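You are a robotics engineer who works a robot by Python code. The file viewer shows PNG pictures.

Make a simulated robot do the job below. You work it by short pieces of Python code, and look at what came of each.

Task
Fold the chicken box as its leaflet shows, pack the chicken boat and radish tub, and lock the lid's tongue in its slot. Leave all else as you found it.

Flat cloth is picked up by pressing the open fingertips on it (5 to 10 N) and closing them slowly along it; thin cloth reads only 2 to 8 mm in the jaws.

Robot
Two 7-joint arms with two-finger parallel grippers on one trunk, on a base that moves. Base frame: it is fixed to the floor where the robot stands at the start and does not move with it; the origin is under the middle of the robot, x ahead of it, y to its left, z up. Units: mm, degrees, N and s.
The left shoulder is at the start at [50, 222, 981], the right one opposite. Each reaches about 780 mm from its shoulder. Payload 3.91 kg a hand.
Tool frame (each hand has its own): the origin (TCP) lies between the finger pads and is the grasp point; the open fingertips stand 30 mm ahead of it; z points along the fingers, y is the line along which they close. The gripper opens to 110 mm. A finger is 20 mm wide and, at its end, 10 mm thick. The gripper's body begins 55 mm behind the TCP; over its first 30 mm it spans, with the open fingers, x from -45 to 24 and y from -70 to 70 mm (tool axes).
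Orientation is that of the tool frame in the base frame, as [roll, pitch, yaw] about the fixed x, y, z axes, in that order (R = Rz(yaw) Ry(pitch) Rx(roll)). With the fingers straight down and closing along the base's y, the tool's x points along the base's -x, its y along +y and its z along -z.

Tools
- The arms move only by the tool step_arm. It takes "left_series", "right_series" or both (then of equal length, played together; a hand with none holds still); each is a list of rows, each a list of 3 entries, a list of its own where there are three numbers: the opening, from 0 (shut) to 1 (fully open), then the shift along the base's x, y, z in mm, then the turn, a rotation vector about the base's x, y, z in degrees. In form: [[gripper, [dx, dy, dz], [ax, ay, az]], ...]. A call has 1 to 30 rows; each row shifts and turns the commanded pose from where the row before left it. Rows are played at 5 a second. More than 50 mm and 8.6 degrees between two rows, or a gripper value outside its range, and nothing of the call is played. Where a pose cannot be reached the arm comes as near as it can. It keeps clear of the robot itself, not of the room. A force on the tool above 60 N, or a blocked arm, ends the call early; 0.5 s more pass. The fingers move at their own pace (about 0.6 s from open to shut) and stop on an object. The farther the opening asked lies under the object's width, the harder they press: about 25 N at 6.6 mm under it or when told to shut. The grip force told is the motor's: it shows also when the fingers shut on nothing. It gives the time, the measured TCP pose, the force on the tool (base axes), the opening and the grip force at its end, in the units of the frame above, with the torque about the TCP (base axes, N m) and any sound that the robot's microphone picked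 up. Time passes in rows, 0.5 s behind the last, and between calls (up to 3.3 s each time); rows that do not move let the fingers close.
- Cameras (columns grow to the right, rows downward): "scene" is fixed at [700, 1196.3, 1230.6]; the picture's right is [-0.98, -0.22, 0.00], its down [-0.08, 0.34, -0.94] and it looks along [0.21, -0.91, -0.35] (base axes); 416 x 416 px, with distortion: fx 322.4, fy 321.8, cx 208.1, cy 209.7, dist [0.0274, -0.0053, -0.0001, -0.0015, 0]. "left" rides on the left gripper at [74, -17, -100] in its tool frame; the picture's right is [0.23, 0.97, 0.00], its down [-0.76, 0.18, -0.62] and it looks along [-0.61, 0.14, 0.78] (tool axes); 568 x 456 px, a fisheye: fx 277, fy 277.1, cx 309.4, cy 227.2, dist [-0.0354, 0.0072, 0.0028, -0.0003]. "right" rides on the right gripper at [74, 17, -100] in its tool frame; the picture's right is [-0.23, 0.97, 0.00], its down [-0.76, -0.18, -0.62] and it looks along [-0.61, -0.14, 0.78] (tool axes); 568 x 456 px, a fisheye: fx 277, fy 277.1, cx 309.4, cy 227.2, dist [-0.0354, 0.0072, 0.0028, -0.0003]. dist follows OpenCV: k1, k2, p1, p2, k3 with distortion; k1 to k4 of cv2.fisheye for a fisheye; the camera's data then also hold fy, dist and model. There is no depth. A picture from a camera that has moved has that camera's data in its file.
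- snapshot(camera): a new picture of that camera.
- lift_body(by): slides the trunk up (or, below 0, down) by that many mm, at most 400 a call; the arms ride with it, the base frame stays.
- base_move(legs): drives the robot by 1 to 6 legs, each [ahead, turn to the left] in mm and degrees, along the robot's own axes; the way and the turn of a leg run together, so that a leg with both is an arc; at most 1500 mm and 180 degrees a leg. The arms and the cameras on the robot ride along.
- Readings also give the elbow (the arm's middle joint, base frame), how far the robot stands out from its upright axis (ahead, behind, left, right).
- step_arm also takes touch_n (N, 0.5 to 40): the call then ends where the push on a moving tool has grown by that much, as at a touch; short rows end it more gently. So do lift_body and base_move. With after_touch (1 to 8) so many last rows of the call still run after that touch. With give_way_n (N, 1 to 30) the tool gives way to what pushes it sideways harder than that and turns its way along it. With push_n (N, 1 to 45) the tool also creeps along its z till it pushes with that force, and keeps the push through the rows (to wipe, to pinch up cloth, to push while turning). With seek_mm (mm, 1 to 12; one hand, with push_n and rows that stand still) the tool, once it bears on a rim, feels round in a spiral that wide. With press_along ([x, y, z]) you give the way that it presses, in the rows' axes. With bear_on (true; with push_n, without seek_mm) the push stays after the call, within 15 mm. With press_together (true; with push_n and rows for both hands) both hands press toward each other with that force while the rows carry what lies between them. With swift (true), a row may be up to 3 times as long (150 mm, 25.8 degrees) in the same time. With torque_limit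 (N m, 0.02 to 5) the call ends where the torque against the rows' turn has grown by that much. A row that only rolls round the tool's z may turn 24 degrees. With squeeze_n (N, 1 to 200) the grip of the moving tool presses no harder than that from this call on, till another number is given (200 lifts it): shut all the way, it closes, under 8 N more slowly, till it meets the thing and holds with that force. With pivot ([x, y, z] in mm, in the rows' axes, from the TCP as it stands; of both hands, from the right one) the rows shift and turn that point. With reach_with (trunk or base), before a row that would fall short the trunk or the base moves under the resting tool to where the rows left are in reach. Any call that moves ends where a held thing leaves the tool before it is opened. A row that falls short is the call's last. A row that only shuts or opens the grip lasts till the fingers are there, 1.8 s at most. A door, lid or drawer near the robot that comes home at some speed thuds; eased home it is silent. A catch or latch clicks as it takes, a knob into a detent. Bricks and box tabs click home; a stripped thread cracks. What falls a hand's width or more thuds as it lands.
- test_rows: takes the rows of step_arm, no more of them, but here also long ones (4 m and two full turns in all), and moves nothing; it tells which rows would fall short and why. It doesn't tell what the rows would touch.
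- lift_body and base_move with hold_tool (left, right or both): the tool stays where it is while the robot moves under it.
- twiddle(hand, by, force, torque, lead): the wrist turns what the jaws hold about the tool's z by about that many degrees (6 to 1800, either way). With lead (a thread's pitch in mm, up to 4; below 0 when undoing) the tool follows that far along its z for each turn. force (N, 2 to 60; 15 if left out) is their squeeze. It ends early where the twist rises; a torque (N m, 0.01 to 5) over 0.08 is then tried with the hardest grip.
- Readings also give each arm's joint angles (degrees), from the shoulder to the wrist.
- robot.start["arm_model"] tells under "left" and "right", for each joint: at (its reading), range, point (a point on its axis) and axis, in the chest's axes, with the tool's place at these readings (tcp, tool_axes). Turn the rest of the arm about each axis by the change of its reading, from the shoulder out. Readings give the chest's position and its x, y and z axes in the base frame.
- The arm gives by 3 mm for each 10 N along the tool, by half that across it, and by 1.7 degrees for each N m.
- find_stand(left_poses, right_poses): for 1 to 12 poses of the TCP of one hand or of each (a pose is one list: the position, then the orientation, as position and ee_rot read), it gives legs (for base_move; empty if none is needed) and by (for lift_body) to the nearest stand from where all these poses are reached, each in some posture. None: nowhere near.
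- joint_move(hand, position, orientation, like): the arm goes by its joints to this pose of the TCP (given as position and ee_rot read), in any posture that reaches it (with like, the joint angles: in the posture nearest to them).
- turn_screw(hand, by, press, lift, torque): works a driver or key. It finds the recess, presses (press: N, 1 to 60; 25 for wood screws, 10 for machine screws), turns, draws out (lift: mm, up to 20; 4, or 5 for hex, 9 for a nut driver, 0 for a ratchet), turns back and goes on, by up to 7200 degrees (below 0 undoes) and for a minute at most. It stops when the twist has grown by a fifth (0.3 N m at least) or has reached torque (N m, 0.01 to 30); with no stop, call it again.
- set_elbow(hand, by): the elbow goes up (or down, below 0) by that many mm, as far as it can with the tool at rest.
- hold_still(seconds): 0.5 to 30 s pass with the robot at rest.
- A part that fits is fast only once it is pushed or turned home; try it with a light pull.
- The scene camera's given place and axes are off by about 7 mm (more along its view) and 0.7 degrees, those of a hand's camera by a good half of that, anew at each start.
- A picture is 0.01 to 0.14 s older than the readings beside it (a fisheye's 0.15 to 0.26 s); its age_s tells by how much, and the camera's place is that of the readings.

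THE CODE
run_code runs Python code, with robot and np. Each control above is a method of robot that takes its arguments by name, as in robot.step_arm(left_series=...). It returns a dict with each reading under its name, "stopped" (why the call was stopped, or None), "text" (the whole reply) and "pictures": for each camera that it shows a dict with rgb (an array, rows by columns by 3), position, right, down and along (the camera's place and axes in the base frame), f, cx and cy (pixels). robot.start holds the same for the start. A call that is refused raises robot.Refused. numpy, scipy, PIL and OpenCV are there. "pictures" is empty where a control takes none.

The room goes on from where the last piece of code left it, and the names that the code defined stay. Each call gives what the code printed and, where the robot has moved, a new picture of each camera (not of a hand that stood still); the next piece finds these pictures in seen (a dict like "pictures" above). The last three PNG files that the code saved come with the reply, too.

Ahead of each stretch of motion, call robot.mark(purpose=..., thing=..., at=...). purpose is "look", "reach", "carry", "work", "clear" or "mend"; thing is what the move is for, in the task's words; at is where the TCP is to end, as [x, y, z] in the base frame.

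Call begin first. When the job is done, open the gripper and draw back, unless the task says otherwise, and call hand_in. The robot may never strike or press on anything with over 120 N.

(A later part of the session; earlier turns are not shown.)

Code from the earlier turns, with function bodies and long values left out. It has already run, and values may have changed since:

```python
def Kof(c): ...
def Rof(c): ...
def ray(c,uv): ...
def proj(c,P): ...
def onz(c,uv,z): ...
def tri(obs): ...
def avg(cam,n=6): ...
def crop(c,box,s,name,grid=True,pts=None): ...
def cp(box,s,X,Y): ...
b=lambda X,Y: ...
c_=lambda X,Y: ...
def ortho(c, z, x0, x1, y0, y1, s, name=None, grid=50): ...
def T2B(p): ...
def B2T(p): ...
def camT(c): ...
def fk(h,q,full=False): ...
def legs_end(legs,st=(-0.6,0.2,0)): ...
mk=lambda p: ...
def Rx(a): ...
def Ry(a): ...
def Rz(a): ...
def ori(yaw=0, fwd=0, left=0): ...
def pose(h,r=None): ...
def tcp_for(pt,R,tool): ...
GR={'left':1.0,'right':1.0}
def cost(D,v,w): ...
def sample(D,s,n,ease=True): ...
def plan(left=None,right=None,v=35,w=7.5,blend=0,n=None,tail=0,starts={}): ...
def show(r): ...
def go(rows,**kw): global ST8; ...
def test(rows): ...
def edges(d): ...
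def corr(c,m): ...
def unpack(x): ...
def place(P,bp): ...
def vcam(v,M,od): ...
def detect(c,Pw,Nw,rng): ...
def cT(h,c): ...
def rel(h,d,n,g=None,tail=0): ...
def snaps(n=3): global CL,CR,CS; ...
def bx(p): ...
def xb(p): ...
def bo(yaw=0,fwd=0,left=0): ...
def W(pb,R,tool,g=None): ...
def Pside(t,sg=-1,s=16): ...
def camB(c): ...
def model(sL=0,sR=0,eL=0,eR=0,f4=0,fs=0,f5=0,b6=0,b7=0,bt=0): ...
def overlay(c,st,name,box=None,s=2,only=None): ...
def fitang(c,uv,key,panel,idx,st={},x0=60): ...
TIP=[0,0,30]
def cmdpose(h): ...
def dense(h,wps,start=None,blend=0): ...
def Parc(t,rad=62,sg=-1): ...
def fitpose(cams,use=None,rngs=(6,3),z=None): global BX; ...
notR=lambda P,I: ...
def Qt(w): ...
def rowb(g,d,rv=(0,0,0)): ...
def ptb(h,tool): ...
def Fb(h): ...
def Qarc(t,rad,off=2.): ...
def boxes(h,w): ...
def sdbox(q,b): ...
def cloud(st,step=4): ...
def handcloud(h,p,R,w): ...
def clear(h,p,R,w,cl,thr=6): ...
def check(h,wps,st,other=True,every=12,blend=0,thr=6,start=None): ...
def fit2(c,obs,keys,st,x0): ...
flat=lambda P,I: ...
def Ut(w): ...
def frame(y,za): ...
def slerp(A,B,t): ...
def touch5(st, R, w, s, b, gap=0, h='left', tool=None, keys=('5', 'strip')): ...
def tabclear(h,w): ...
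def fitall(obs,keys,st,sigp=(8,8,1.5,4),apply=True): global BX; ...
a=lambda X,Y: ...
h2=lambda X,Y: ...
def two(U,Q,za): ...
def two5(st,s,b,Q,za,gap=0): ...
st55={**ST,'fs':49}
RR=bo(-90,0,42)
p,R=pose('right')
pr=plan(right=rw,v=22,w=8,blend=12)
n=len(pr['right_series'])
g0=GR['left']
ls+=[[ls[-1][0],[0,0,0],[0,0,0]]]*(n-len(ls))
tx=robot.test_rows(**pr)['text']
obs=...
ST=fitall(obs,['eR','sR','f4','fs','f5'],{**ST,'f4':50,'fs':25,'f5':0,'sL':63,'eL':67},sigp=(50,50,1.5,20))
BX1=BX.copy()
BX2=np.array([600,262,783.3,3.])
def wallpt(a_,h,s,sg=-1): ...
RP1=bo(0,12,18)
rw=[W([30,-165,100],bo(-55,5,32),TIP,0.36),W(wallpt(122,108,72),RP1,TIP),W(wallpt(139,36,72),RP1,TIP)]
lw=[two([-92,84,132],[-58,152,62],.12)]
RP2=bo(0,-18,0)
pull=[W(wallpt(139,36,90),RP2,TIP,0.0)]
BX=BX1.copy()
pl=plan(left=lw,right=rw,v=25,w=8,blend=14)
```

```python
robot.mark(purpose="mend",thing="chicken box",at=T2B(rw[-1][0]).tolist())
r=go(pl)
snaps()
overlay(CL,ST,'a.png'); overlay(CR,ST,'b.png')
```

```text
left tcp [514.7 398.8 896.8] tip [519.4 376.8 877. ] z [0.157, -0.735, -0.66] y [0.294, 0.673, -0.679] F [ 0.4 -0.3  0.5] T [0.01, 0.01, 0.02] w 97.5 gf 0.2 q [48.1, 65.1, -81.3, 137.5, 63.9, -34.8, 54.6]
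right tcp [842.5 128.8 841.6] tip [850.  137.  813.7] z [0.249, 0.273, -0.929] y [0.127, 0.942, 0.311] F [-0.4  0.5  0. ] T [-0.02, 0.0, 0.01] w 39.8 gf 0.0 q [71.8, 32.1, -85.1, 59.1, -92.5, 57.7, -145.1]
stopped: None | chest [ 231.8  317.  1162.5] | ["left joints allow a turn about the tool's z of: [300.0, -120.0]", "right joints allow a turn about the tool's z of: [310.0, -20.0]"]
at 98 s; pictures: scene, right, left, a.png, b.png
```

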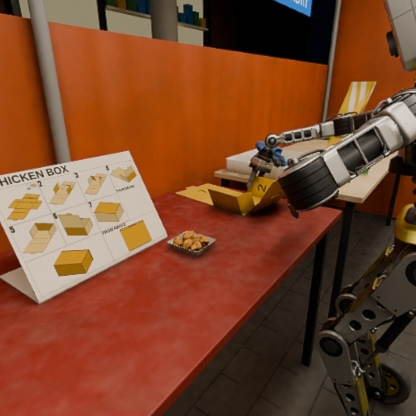

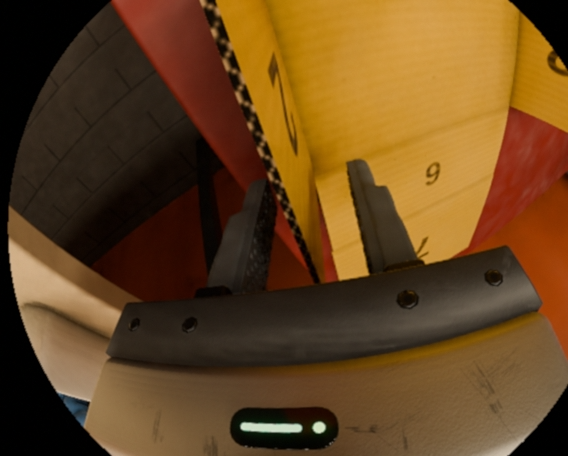

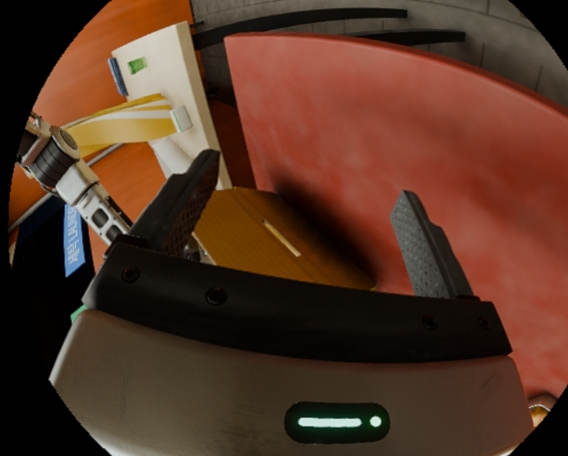

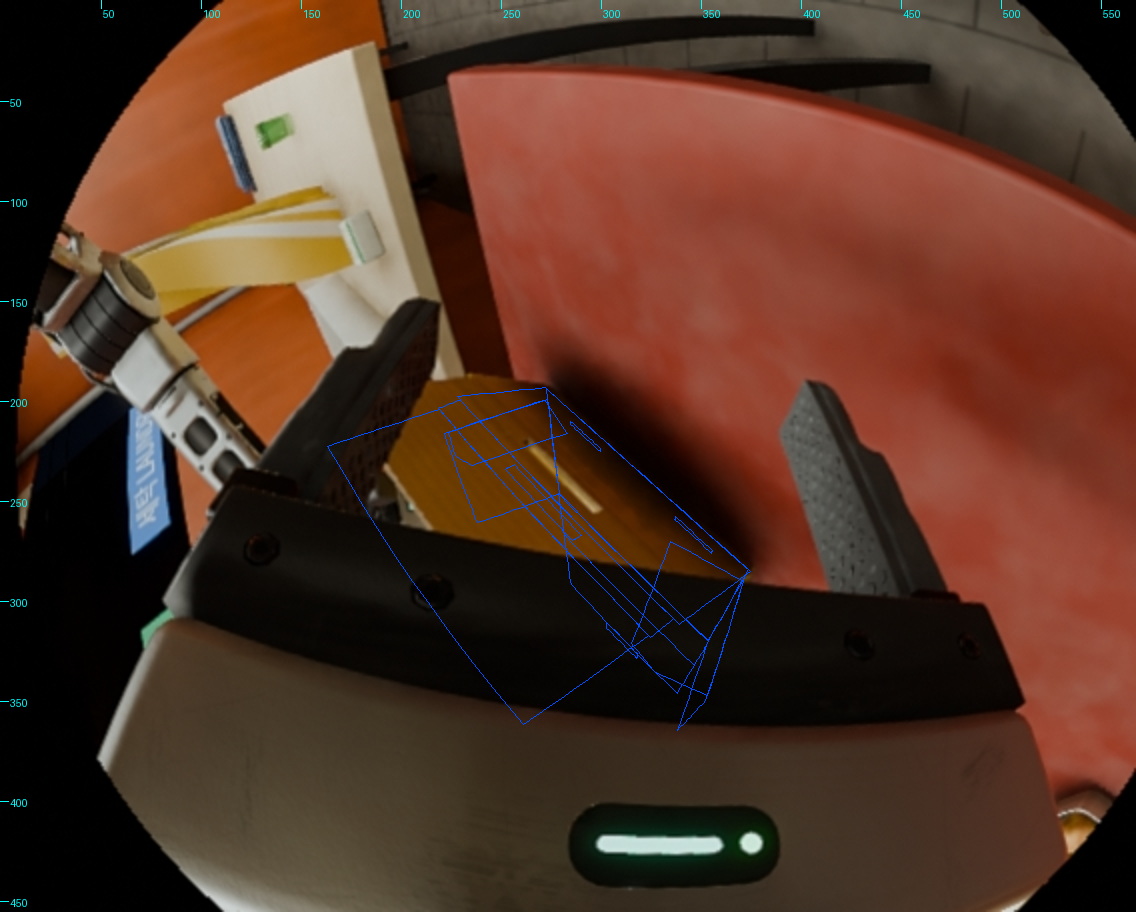

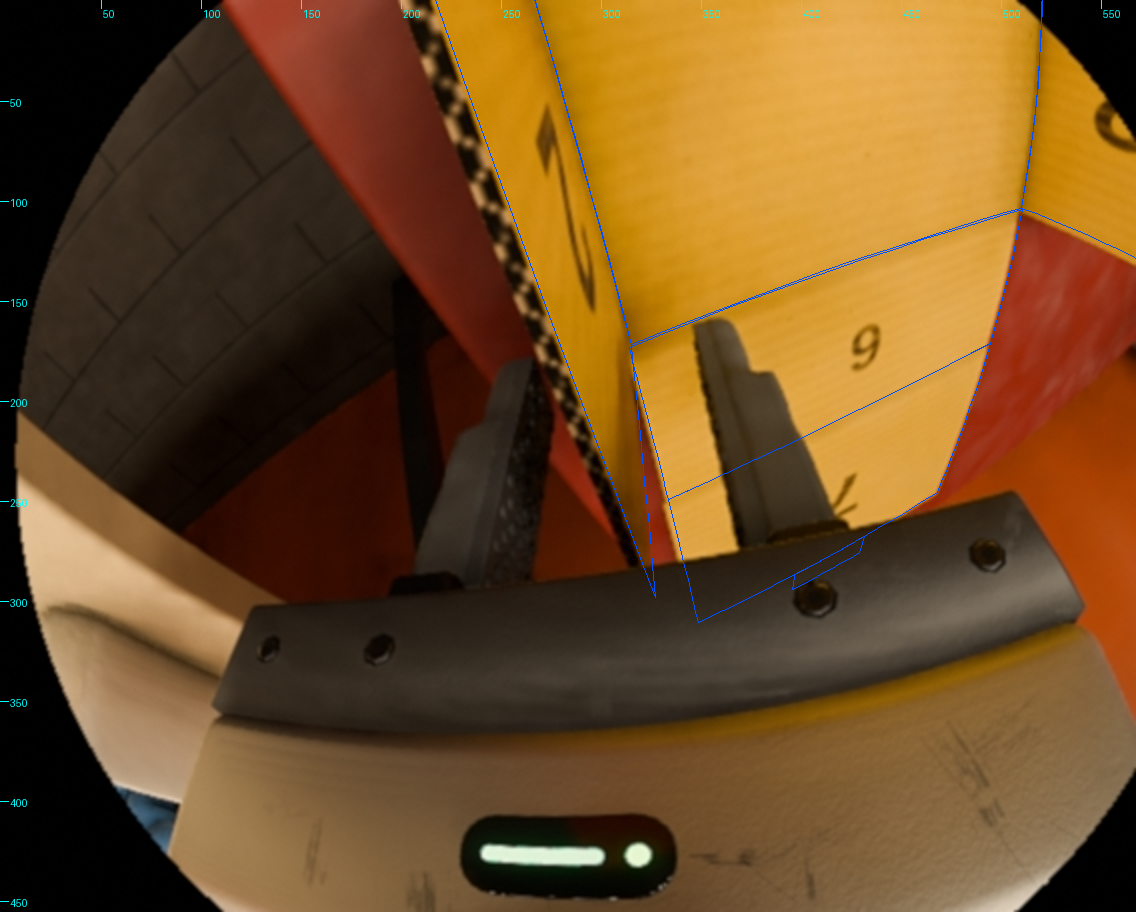

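```python
def still(g,n): return [[g,[0,0,0],[0,0,0]]]*n
tipb=ptb('right',TIP); Rb=Rz(-BX[3])@pose('right')[1]; print(tipb)
BX=BX2.copy()
w1=W(tipb,Rz(BX[3])@Rb,TIP,0.0)
w2=W(wallpt(139,34,71),bo(0,-18,19),TIP,0.15)
GR['right']=0.0
r1=plan(right=[w1],v=22)['right_series']
GR['right']=0.15
r2=plan(right=[w2],v=22,w=7.5,starts={'right':w1[:2]})['right_series']
rows=still(0.0,2)+r1+still(0.15,1)+r2
test(dict(right_series=rows))
robot.mark(purpose="mend",thing="chicken box",at=T2B(w2[0]).tolist())
r=go(dict(right_series=rows))
snaps(); ST={**ST,'f4':50,'fs':12,'f5':0,'sR':71}
overlay(CL,ST,'a.png'); overlay(CR,ST,'b.png')
```

```text
[ 141.9 -116.1   30.4]
{'right_series': 15} every row is in reach
left tcp [514.6 398.9 896.9] tip [519.3 376.8 877.1] z [0.157, -0.736, -0.659] y [0.295, 0.672, -0.68] F [ 0.  -0.1 -0.8] T [0.01, -0.04, -0.01] w 97.7 gf 0.1 q [49.8, 65.3, -83.2, 137.5, 63.8, -34.0, 55.2]
right tcp [753.3 141.8 844.1] tip [743.5 150.6 817.2] z [-0.327, 0.294, -0.898] y [-0.044, 0.945, 0.325] F [-1.2  0.5 -0.3] T [0.01, 0.0, 0.0] w 16.5 gf 0.1 q [73.3, 26.0, -87.3, 48.8, -74.5, 88.0, -164.6]
stopped: None | chest [ 231.8  317.1 1162.6] | ["right joints allow a turn about the tool's z of: [340.0, 0.0]"]
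at 102 s; pictures: scene, right, a.png, b.png
```

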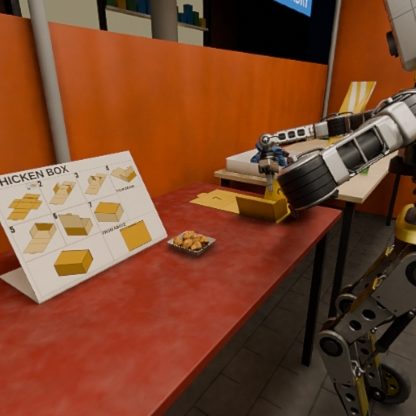

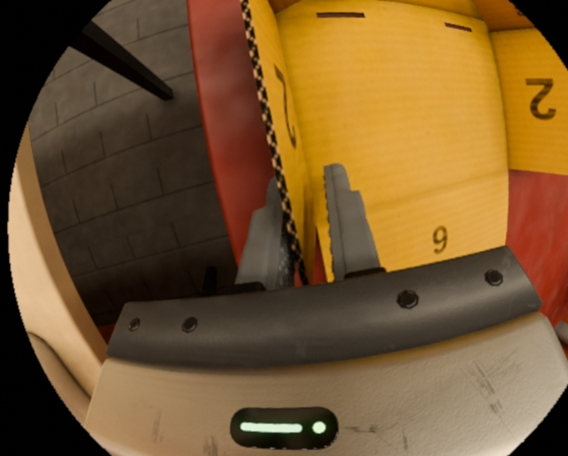

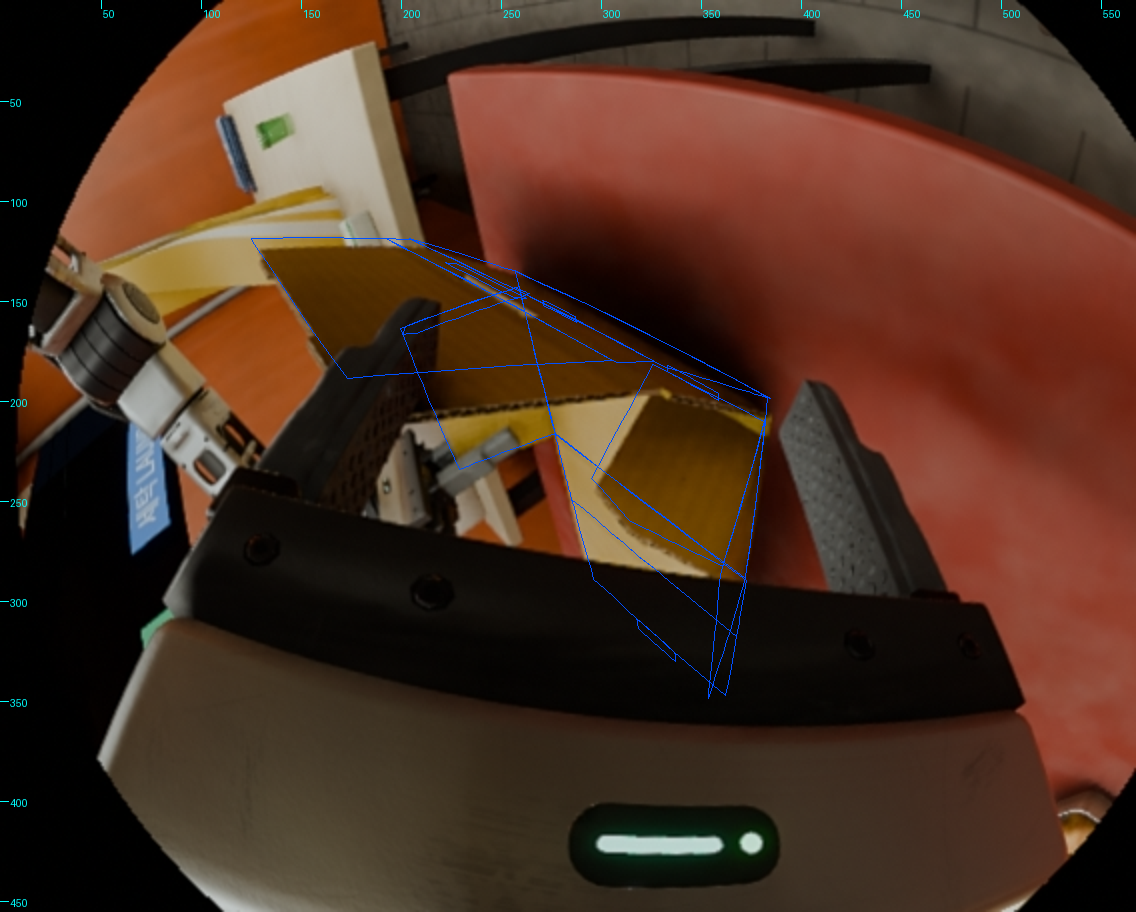

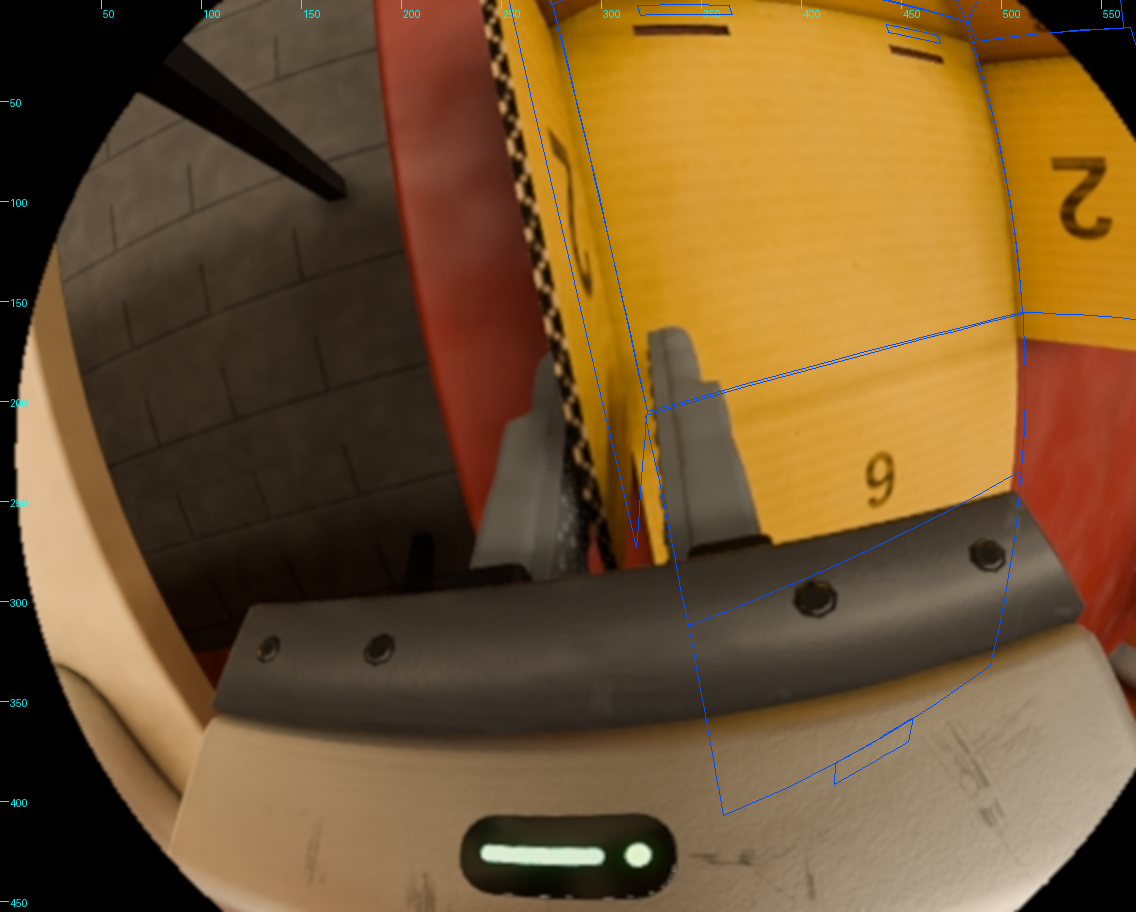

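```python
obs=[(CR,'slotR',0,h2(729,27)),(CR,'slotR',3,h2(633,26)),(CR,'slotR',1,h2(730,35)),(CR,'slotL',0,h2(889,45)),(CR,'slotL',2,h2(944,64)),(CR,'base',2,h2(1018,339)),(CR,'sideL',(1,2),h2(1130,350)),
     (CR,'6',(1,2),h2(1011,488)),(CR,'6',(0,3),h2(653,562)),(CR,'sideR',(2,3),h2(491,5)),(CR,'sideR',(2,3),h2(560,360)),
     (CL,'4',1,h2(772,416)),(CL,'4',2,h2(666,394)),(CL,'4',0,h2(520,274)),(CL,'5',3,h2(260,249)),(CL,'5',(1,2),h2(415,416)),(CL,'earL',3,h2(597,485)),(CL,'earL',2,h2(634,535))]
ST=fitall(obs,['sL','eL','sR','f4','fs'],ST)
overlay(CL,ST,'a.png'); overlay(CR,ST,'b.png')
print(ptb('right',TIP))
s0=ST['sR']
w1=W(wallpt(139,33,s0),bo(0,-18,90-s0),TIP,0.15)
wps=[W(wallpt(139,33,s),bo(0,-18,90-s),TIP,0.0) for s in (s0,75,83,90.5)]
test(plan(right=[w1]+wps,v=10,w=5))
```

```text
pose [610.2 260.6 782.1   1.3] {'sL': 63.8, 'eL': 61.5, 'sR': 71.2, 'f4': 49.8, 'fs': 12.4} res [-0.3 -0.7  1.1 -0.7  0.5  0.1 -0.6  0.5 -0.8  1.  -1.3 -0.4 -0.5  0.1
 -0.2 -0.2  0.2 -2.8  0.5  0.7  0.2 -1.9  2.  -1.   0.2  0.1  0.6  1.
 -0.4 -1.5]
[ 130.8 -113.    35. ]
{'right_series': 7} every row is in reach
at 102 s; pictures: scene, a.png, b.png
```

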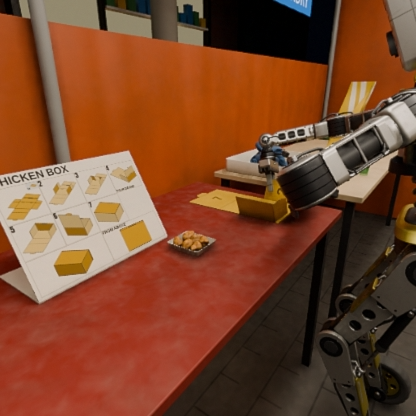

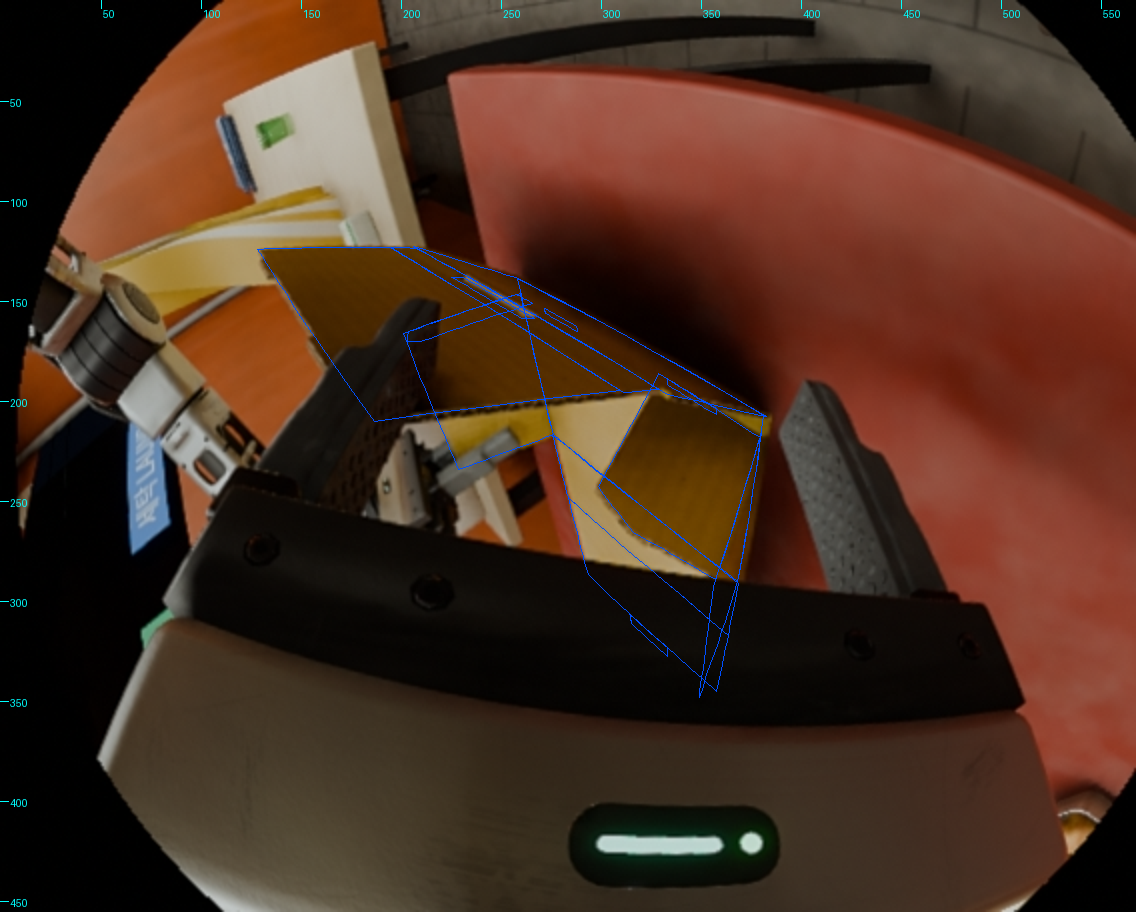

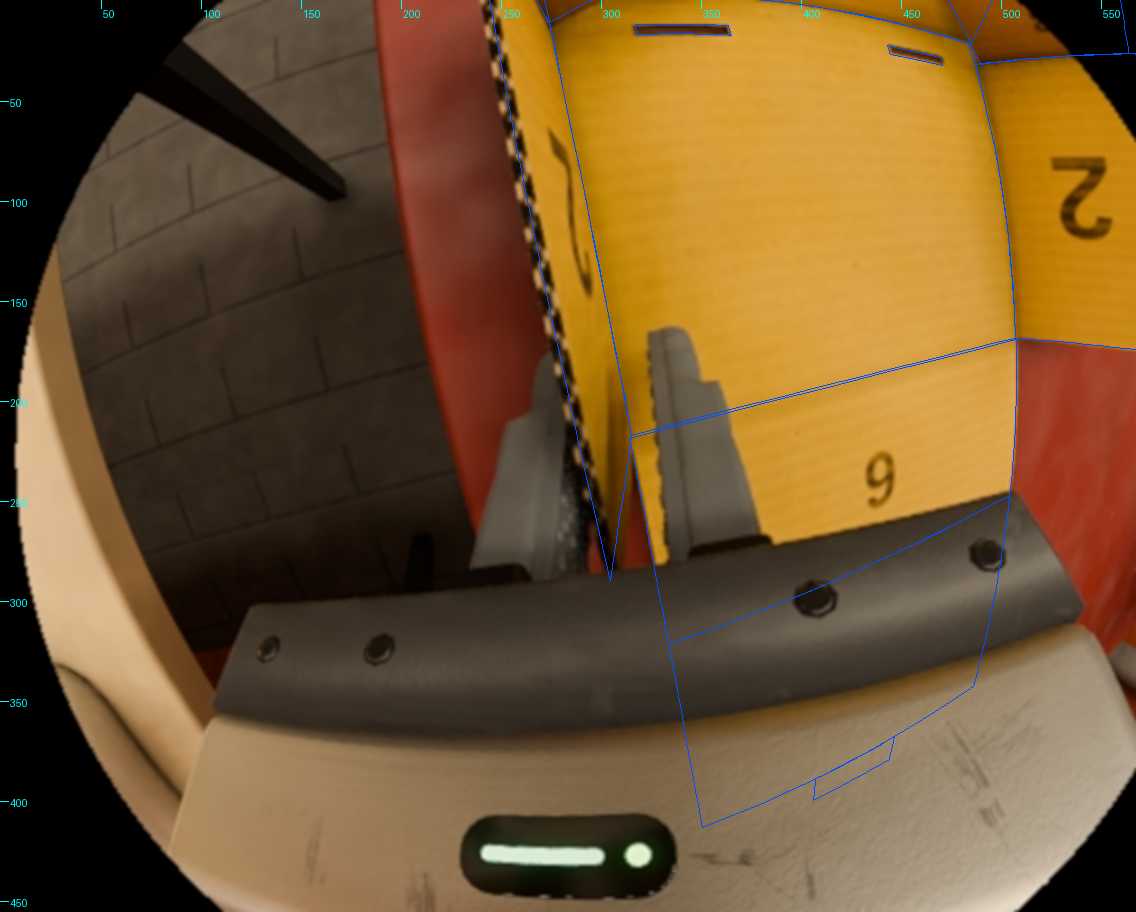

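```python
w1=W(wallpt(135,32,s0),bo(0,-18,90-s0),TIP,0.15)
r1=plan(right=[w1],v=10,w=5)['right_series']
GR['right']=0.0
wps=[W(wallpt(135,32-k,s),bo(0,-18,90-s),TIP,0.0) for s,k in ((77,.5),(84,1.5),(91,2.5))]
r2=plan(right=wps,v=8,w=5,starts={'right':w1[:2]})['right_series']
robot.mark(purpose="work",thing="chicken box's right side flap 2",at=T2B(wps[-1][0]).tolist())
r=go(dict(right_series=r1+still(0.0,3)+r2+still(0.0,2)))
print(ptb('right',TIP),Fb('right'))
r=go(dict(right_series=still(0.0,3)),push_n=8,press_along=[0,0,-1],bear_on=True)
print(ptb('right',TIP),Fb('right'))
snaps(); ST['sR']=90
overlay(CL,ST,'a.png'); overlay(CR,ST,'b.png')
```

```text
left tcp [514.2 399.1 896.9] tip [519.  377.  877.1] z [0.158, -0.736, -0.658] y [0.296, 0.671, -0.679] F [ 0.3 -0.3 -0.4] T [-0.01, -0.05, 0.02] w 97.7 gf 0.1 q [49.8, 65.3, -83.2, 137.5, 63.8, -34.0, 55.2]
right tcp [756.9 160.5 845.4] tip [747.6 159.9 816.9] z [-0.309, -0.018, -0.951] y [-0.023, 1.0, -0.012] F [0.1 1.6 6.2] T [0.12, 0.24, 0.0] w 2.2 gf 25.3 q [77.6, 17.2, -95.4, 47.3, -84.1, 91.4, -150.3]
stopped: None | chest [ 231.3  317.4 1162.6] | ['left_mean force: [-0.26, 0.41, 0.13]', 'right_mean force: [1.31, 1.23, 6.95]', "right joints allow a turn about the tool's z of: [320.0, -20.0]"]
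[ 135.1 -103.8   34.8] [0.8 1.6 7. ]
left tcp [514.2 399.2 896.9] tip [518.9 377.1 877.1] z [0.158, -0.736, -0.658] y [0.296, 0.671, -0.679] F [ 0.4 -0.1  0.7] T [0.01, 0.0, 0.03] w 97.8 gf 0.0 q [49.8, 65.3, -83.2, 137.5, 63.8, -34.0, 55.1]
right tcp [756.9 160.6 845.4] tip [747.6 160.  816.9] z [-0.309, -0.018, -0.951] y [-0.023, 1.0, -0.012] F [-0.5  0.9  6.3] T [0.12, 0.2, -0.01] w 2.2 gf 25.2 q [77.6, 17.1, -95.4, 47.1, -84.2, 91.4, -150.3]
stopped: None | chest [ 231.2  317.3 1162.6] | ['left_mean force: [0.06, 0.03, -0.21]', 'right_mean force: [-0.25, 1.3, 8.17]', "right joints allow a turn about the tool's z of: [320.0, -20.0]"]
[ 135.1 -103.7   34.8] [-0.7  1.1  8.2]
at 106 s; pictures: scene, right, a.png, b.png
```

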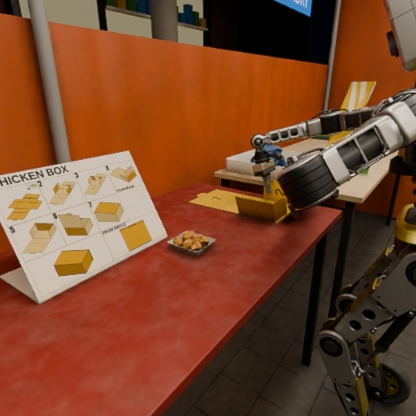

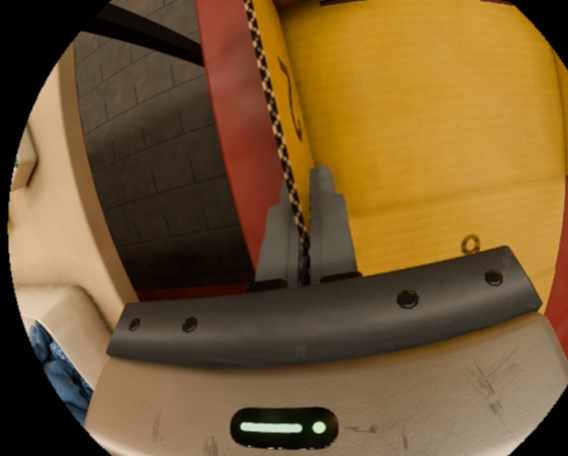

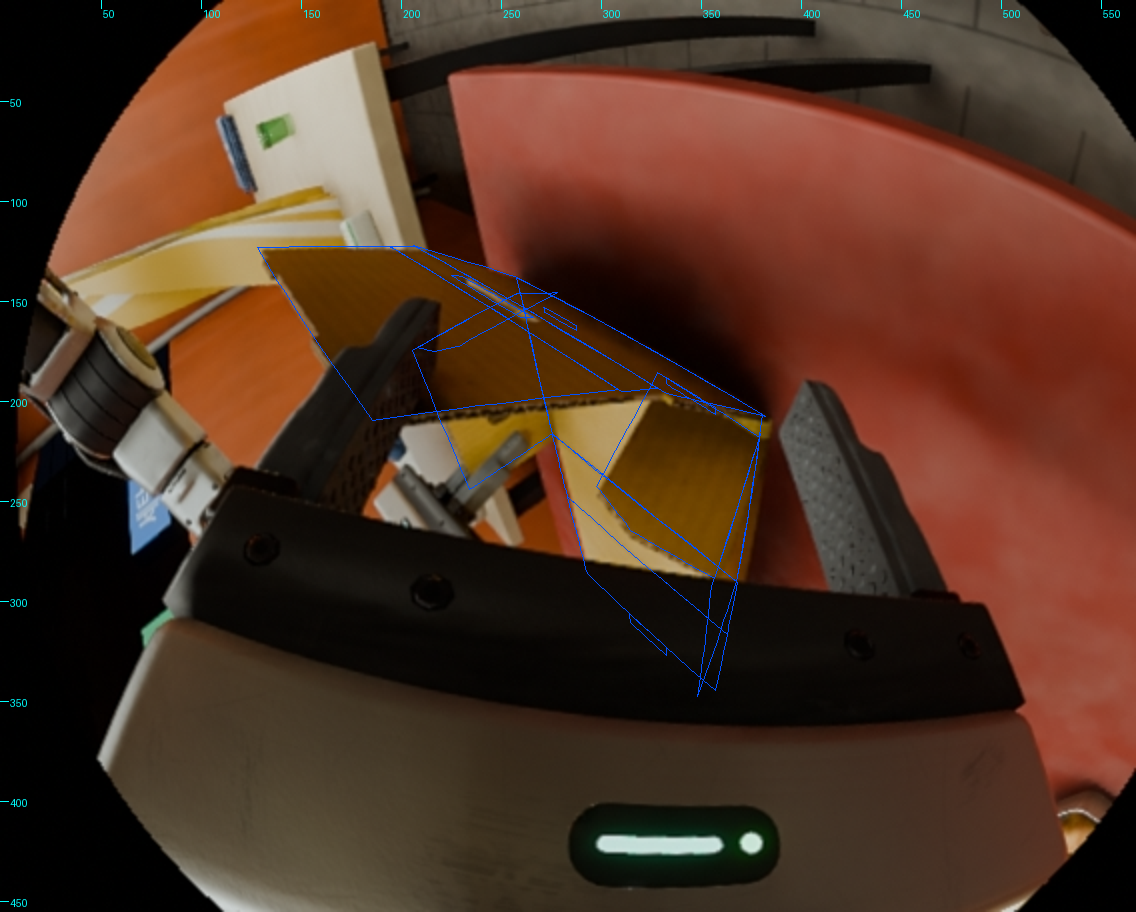

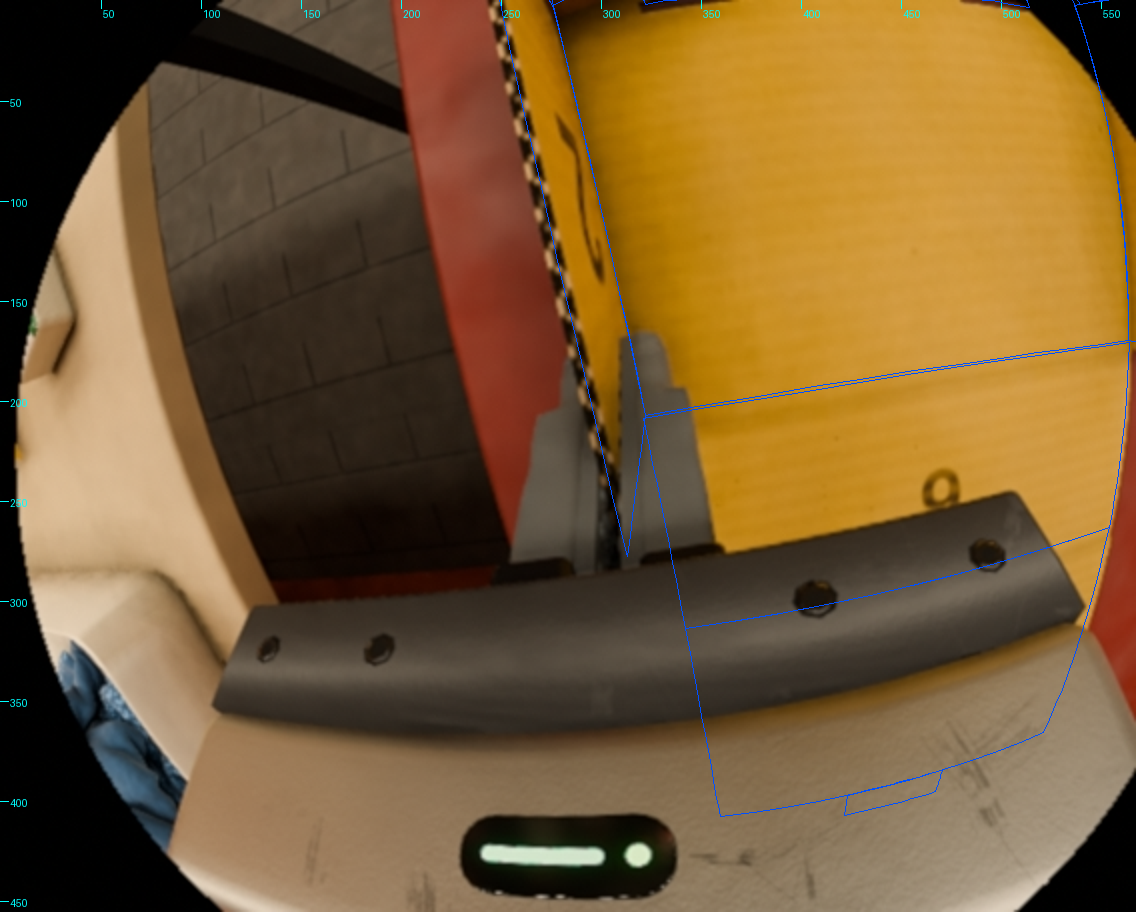

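```python
BX=np.array([611,262.3,782.5,1.3])
p,R=pose('right')
robot.mark(purpose="work",thing="chicken box's right side flap 2",at=T2B(p).tolist())
r=go(dict(right_series=[rowb(0.0,[0,-1.1,0],[1,0,0])]*2),push_n=9,press_along=[0,0,-1],bear_on=True)
seq=[({'f4':54,'fs':12},47,85,[-52,152,60],.13),({'f4':63,'fs':12},46,85,[-32,154,63],.14),({'f4':72,'fs':12},45,85,[-5,156,66],.15),({'f4':79,'fs':12},45,85,[14,155,67],.15),({'f4':83,'fs':13,'eL':74},45,84,[25,153,68],.15),
     ({'f4':84,'fs':13,'sL':72,'eL':76},47,84,[27,133,71],.13),({'f4':86,'fs':14,'sL':82,'eL':78},49,83,[28,119,73],.12),({'f4':90,'fs':16,'sL':88,'eL':81},51,82,[29,111.5,72],.1),
     ({'f4':95,'fs':20,'sL':88,'eL':86},53,80,[30,111.5,72],.1),({'f4':97,'fs':29,'sL':88,'eL':89},54,78,[30,111.5,72],.1),({'f4':97,'fs':40,'sL':88,'eL':89,'eR':89,'sR':89},55,76,[30,111.5,72],.1)]
wps=[two5({**ST,**st},s_,b_,Q,za) for st,s_,b_,Q,za in seq]; print([round(w[2]*110) for w in wps])
pl=plan(left=wps,v=12,w=5,tail=2); tx=robot.test_rows(**pl)['text']; print(len(pl['left_series']),tx)
if max(w[2] for w in wps)<=1.02 and 'every row' in tx:
    robot.mark(purpose="work",thing="chicken box's front wall 4",at=T2B(wps[-1][0]).tolist())
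    r=go(pl); w_=r['left_grip_width']
    print(ptb('left',Ut(w_)),ptb('left',Qt(w_)),Fb('left'),Fb('right'),ptb('right',TIP))
    snaps(); ST={**ST,**seq[-1][0]}
    overlay(CL,ST,'a.png'); overlay(CR,ST,'b.png')
```

```text
left tcp [514.2 399.2 897. ] tip [518.9 377.1 877.2] z [0.158, -0.736, -0.658] y [0.296, 0.671, -0.679] F [-0.1 -1.2  0.2] T [0.01, -0.01, -0.02] w 97.8 gf 0.0 q [49.8, 65.3, -83.2, 137.5, 63.8, -34.0, 55.1]
right tcp [757.  156.8 844.8] tip [747.7 157.1 816.3] z [-0.309, 0.01, -0.951] y [-0.024, 1.0, 0.018] F [-0.9  0.7  8.2] T [0.16, 0.18, -0.01] w 2.2 gf 25.1 q [77.3, 18.1, -94.7, 47.5, -83.4, 90.9, -151.4]
stopped: None | chest [ 231.1  317.4 1162.6] | ["right joints allow a turn about the tool's z of: [320.0, -20.0]"]
[96, 102, 108, 110, 110, 98, 91, 87, 85, 82, 80]
23 every row is in reach
left tcp [647.6 384.4 904.3] tip [651.1 358.2 890.1] z [0.117, -0.874, -0.472] y [-0.315, 0.418, -0.852] F [-0.6 -0.2  2. ] T [-0.1, -0.06, -0.04] w 80.4 gf 0.5 q [58.3, 51.9, -82.5, 105.6, 120.2, -31.5, 41.2]
right tcp [757.7 156.2 844.9] tip [748.4 156.5 816.4] z [-0.309, 0.009, -0.951] y [-0.016, 1.0, 0.015] F [-0.1  1.2  8.2] T [0.05, 0.16, -0.12] w 2.2 gf 25.5 q [77.4, 18.1, -94.7, 47.4, -83.5, 90.9, -151.2]
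stopped: None | chest [ 231.1  318.4 1162.8] | ['left_mean force: [-1.79, 1.06, 1.95]', 'right_mean force: [0.83, 0.62, 8.3]', "left joints allow a turn about the tool's z of: [220.0, -160.0]"]
[ 56.1  75.7 146.1] [ 30.  112.   73.4] [-2.1  0.3  1.9] [0.5 0.9 8.3] [ 135.  -108.9   33.9]
at 111 s; pictures: scene, left, a.png, b.png
```

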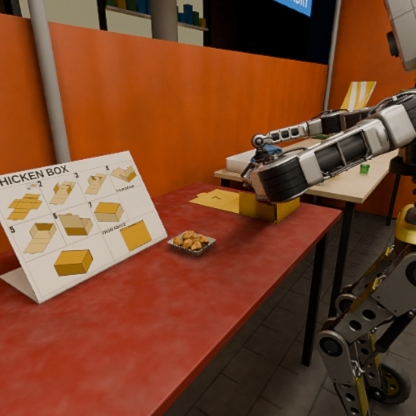

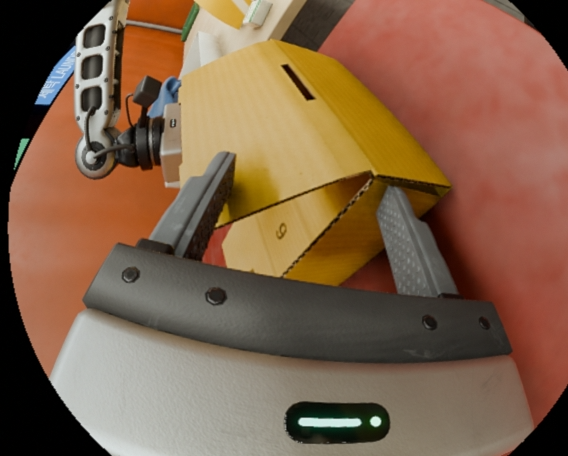

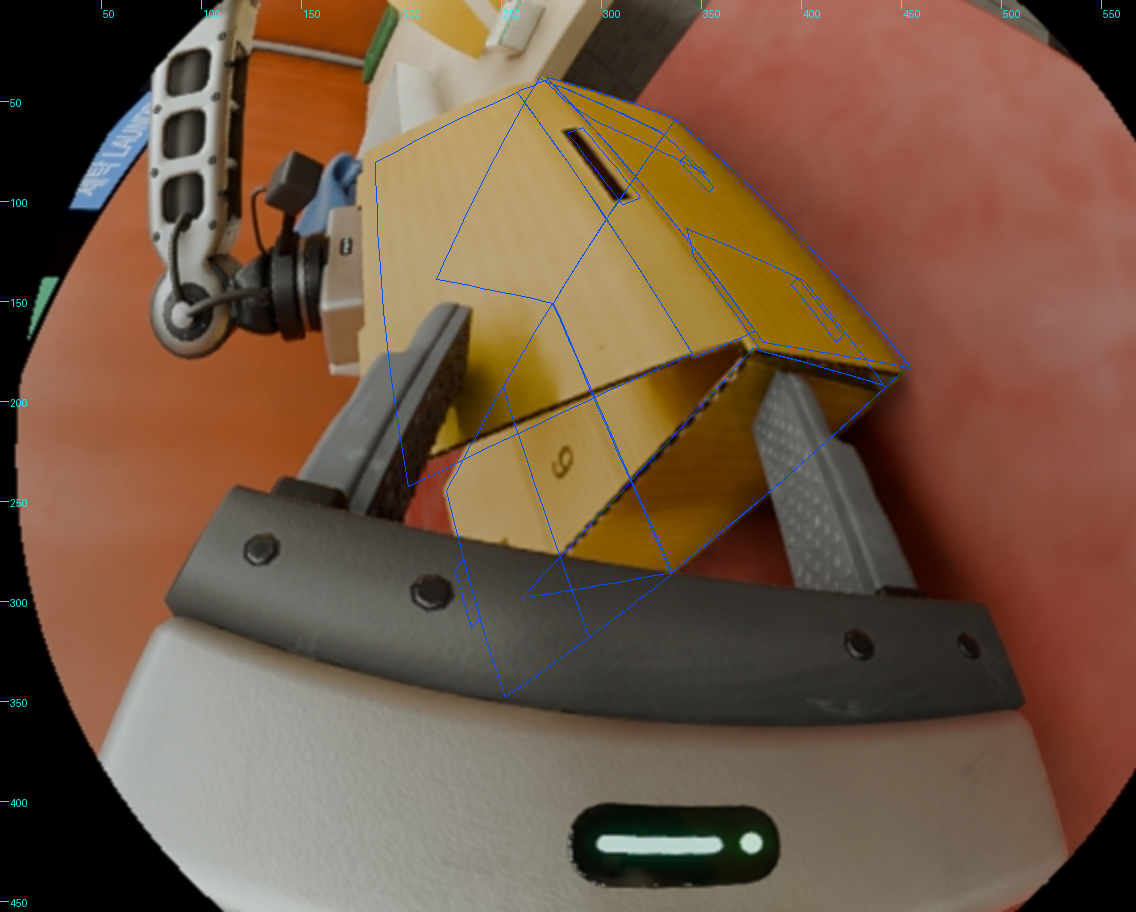

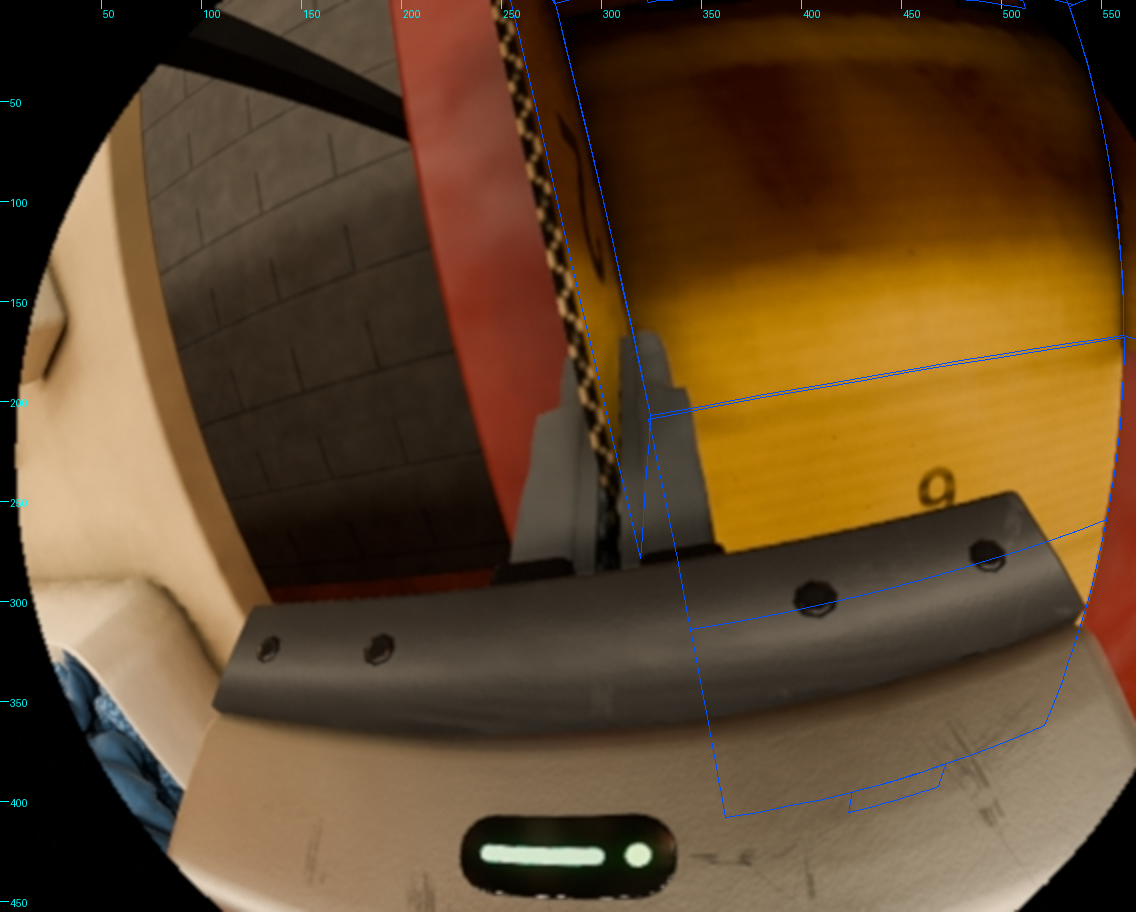

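```python
BX=np.array([612.5,262.8,782.5,0.7])
seq=[({'f4':97,'fs':52},56,74,[31,111,70],.1),({'f4':97,'fs':64},57,72,[32,111,67],.1),({'f4':95.5,'fs':76},58,70,[33,111.3,64],.1),({'f4':94,'fs':85,'f5':2},58,68,[34,111.6,61],.1),({'f4':93,'fs':88,'f5':9},58,67,[35,112,57],.1)]
wps=[two5({**ST,**st},s_,b_,Q,za) for st,s_,b_,Q,za in seq]
for wp,sq in zip(wps,seq):
    cl=cloud({**ST,**sq[0]}); cl['other']=handcloud('right',*pose('right'),3)
    print(xb(wp[0]+wp[1]@Ut(wp[2]*110)),round(wp[2]*110),clear('left',wp[0],wp[1],wp[2]*110,cl))
pl=plan(left=wps,v=9,w=4,tail=2); tx=robot.test_rows(**pl)['text']; print(len(pl['left_series']),tx)
if 'every row' in tx:
    robot.mark(purpose="work",thing="chicken box's roll-over flap 5",at=T2B(wps[-1][0]).tolist())
    r=go(pl); w_=r['left_grip_width']
    print(ptb('left',Ut(w_)),ptb('left',Qt(w_)),Fb('left'),Fb('right'),ptb('right',TIP))
    snaps(); ST={**ST,**seq[-1][0]}
    overlay(CL,ST,'a.png'); overlay(CR,ST,'b.png'); crop(CS,(200,130,360,260),7,'c.png')
```

```text
[ 68.6  74.  133.5] 78 {'sideL:tip+': -0.4, '5:tip-': 1.4}
[ 78.6  72.  119.3] 75 {'sideL:tip+': -0.7, '5:tip-': 1.5}
[ 82.3  70.  105.7] 72 {'sideL:tip+': -1.3, '5:tip-': 1.6}
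[82.2 68.  92.1] 67 {'sideL:tip+': -1.4, '5:tip-': 1.3}
[80.3 67.  79.9] 63 {'sideL:tip+': -0.9, 'sideL:fing+': 5.1, '5:tip-': 0.9}
16 every row is in reach
left tcp [664.9 365.  878.8] tip [668.4 353.9 851.1] z [0.116, -0.37, -0.922] y [-0.681, 0.646, -0.345] F [0.4 1.7 2.9] T [-0.03, -0.06, 0.03] w 64.2 gf 0.9 q [90.9, 31.5, -112.0, 103.3, 86.5, -46.2, 115.6]
right tcp [757.7 156.4 844.9] tip [748.5 156.5 816.4] z [-0.309, 0.003, -0.951] y [-0.021, 1.0, 0.01] F [0.6 0.6 8.5] T [-0.07, 0.09, -0.08] w 2.2 gf 24.6 q [77.4, 18.0, -94.8, 47.3, -83.7, 91.0, -151.2]
stopped: None | chest [ 231.1  318.5 1163.1] | ['left_mean force: [1.08, 0.45, 2.78]', 'right_mean force: [0.99, 0.75, 10.04]', "left joints allow a turn about the tool's z of: [280.0, -60.0]"]
[82.  66.2 81.4] [ 35.4 111.5  57.6] [0.8 0.8 2.8] [ 0.6  1.1 10. ] [ 134.7 -108.    33.9]
at 115 s; pictures: scene, left, a.png, b.png, c.png
```

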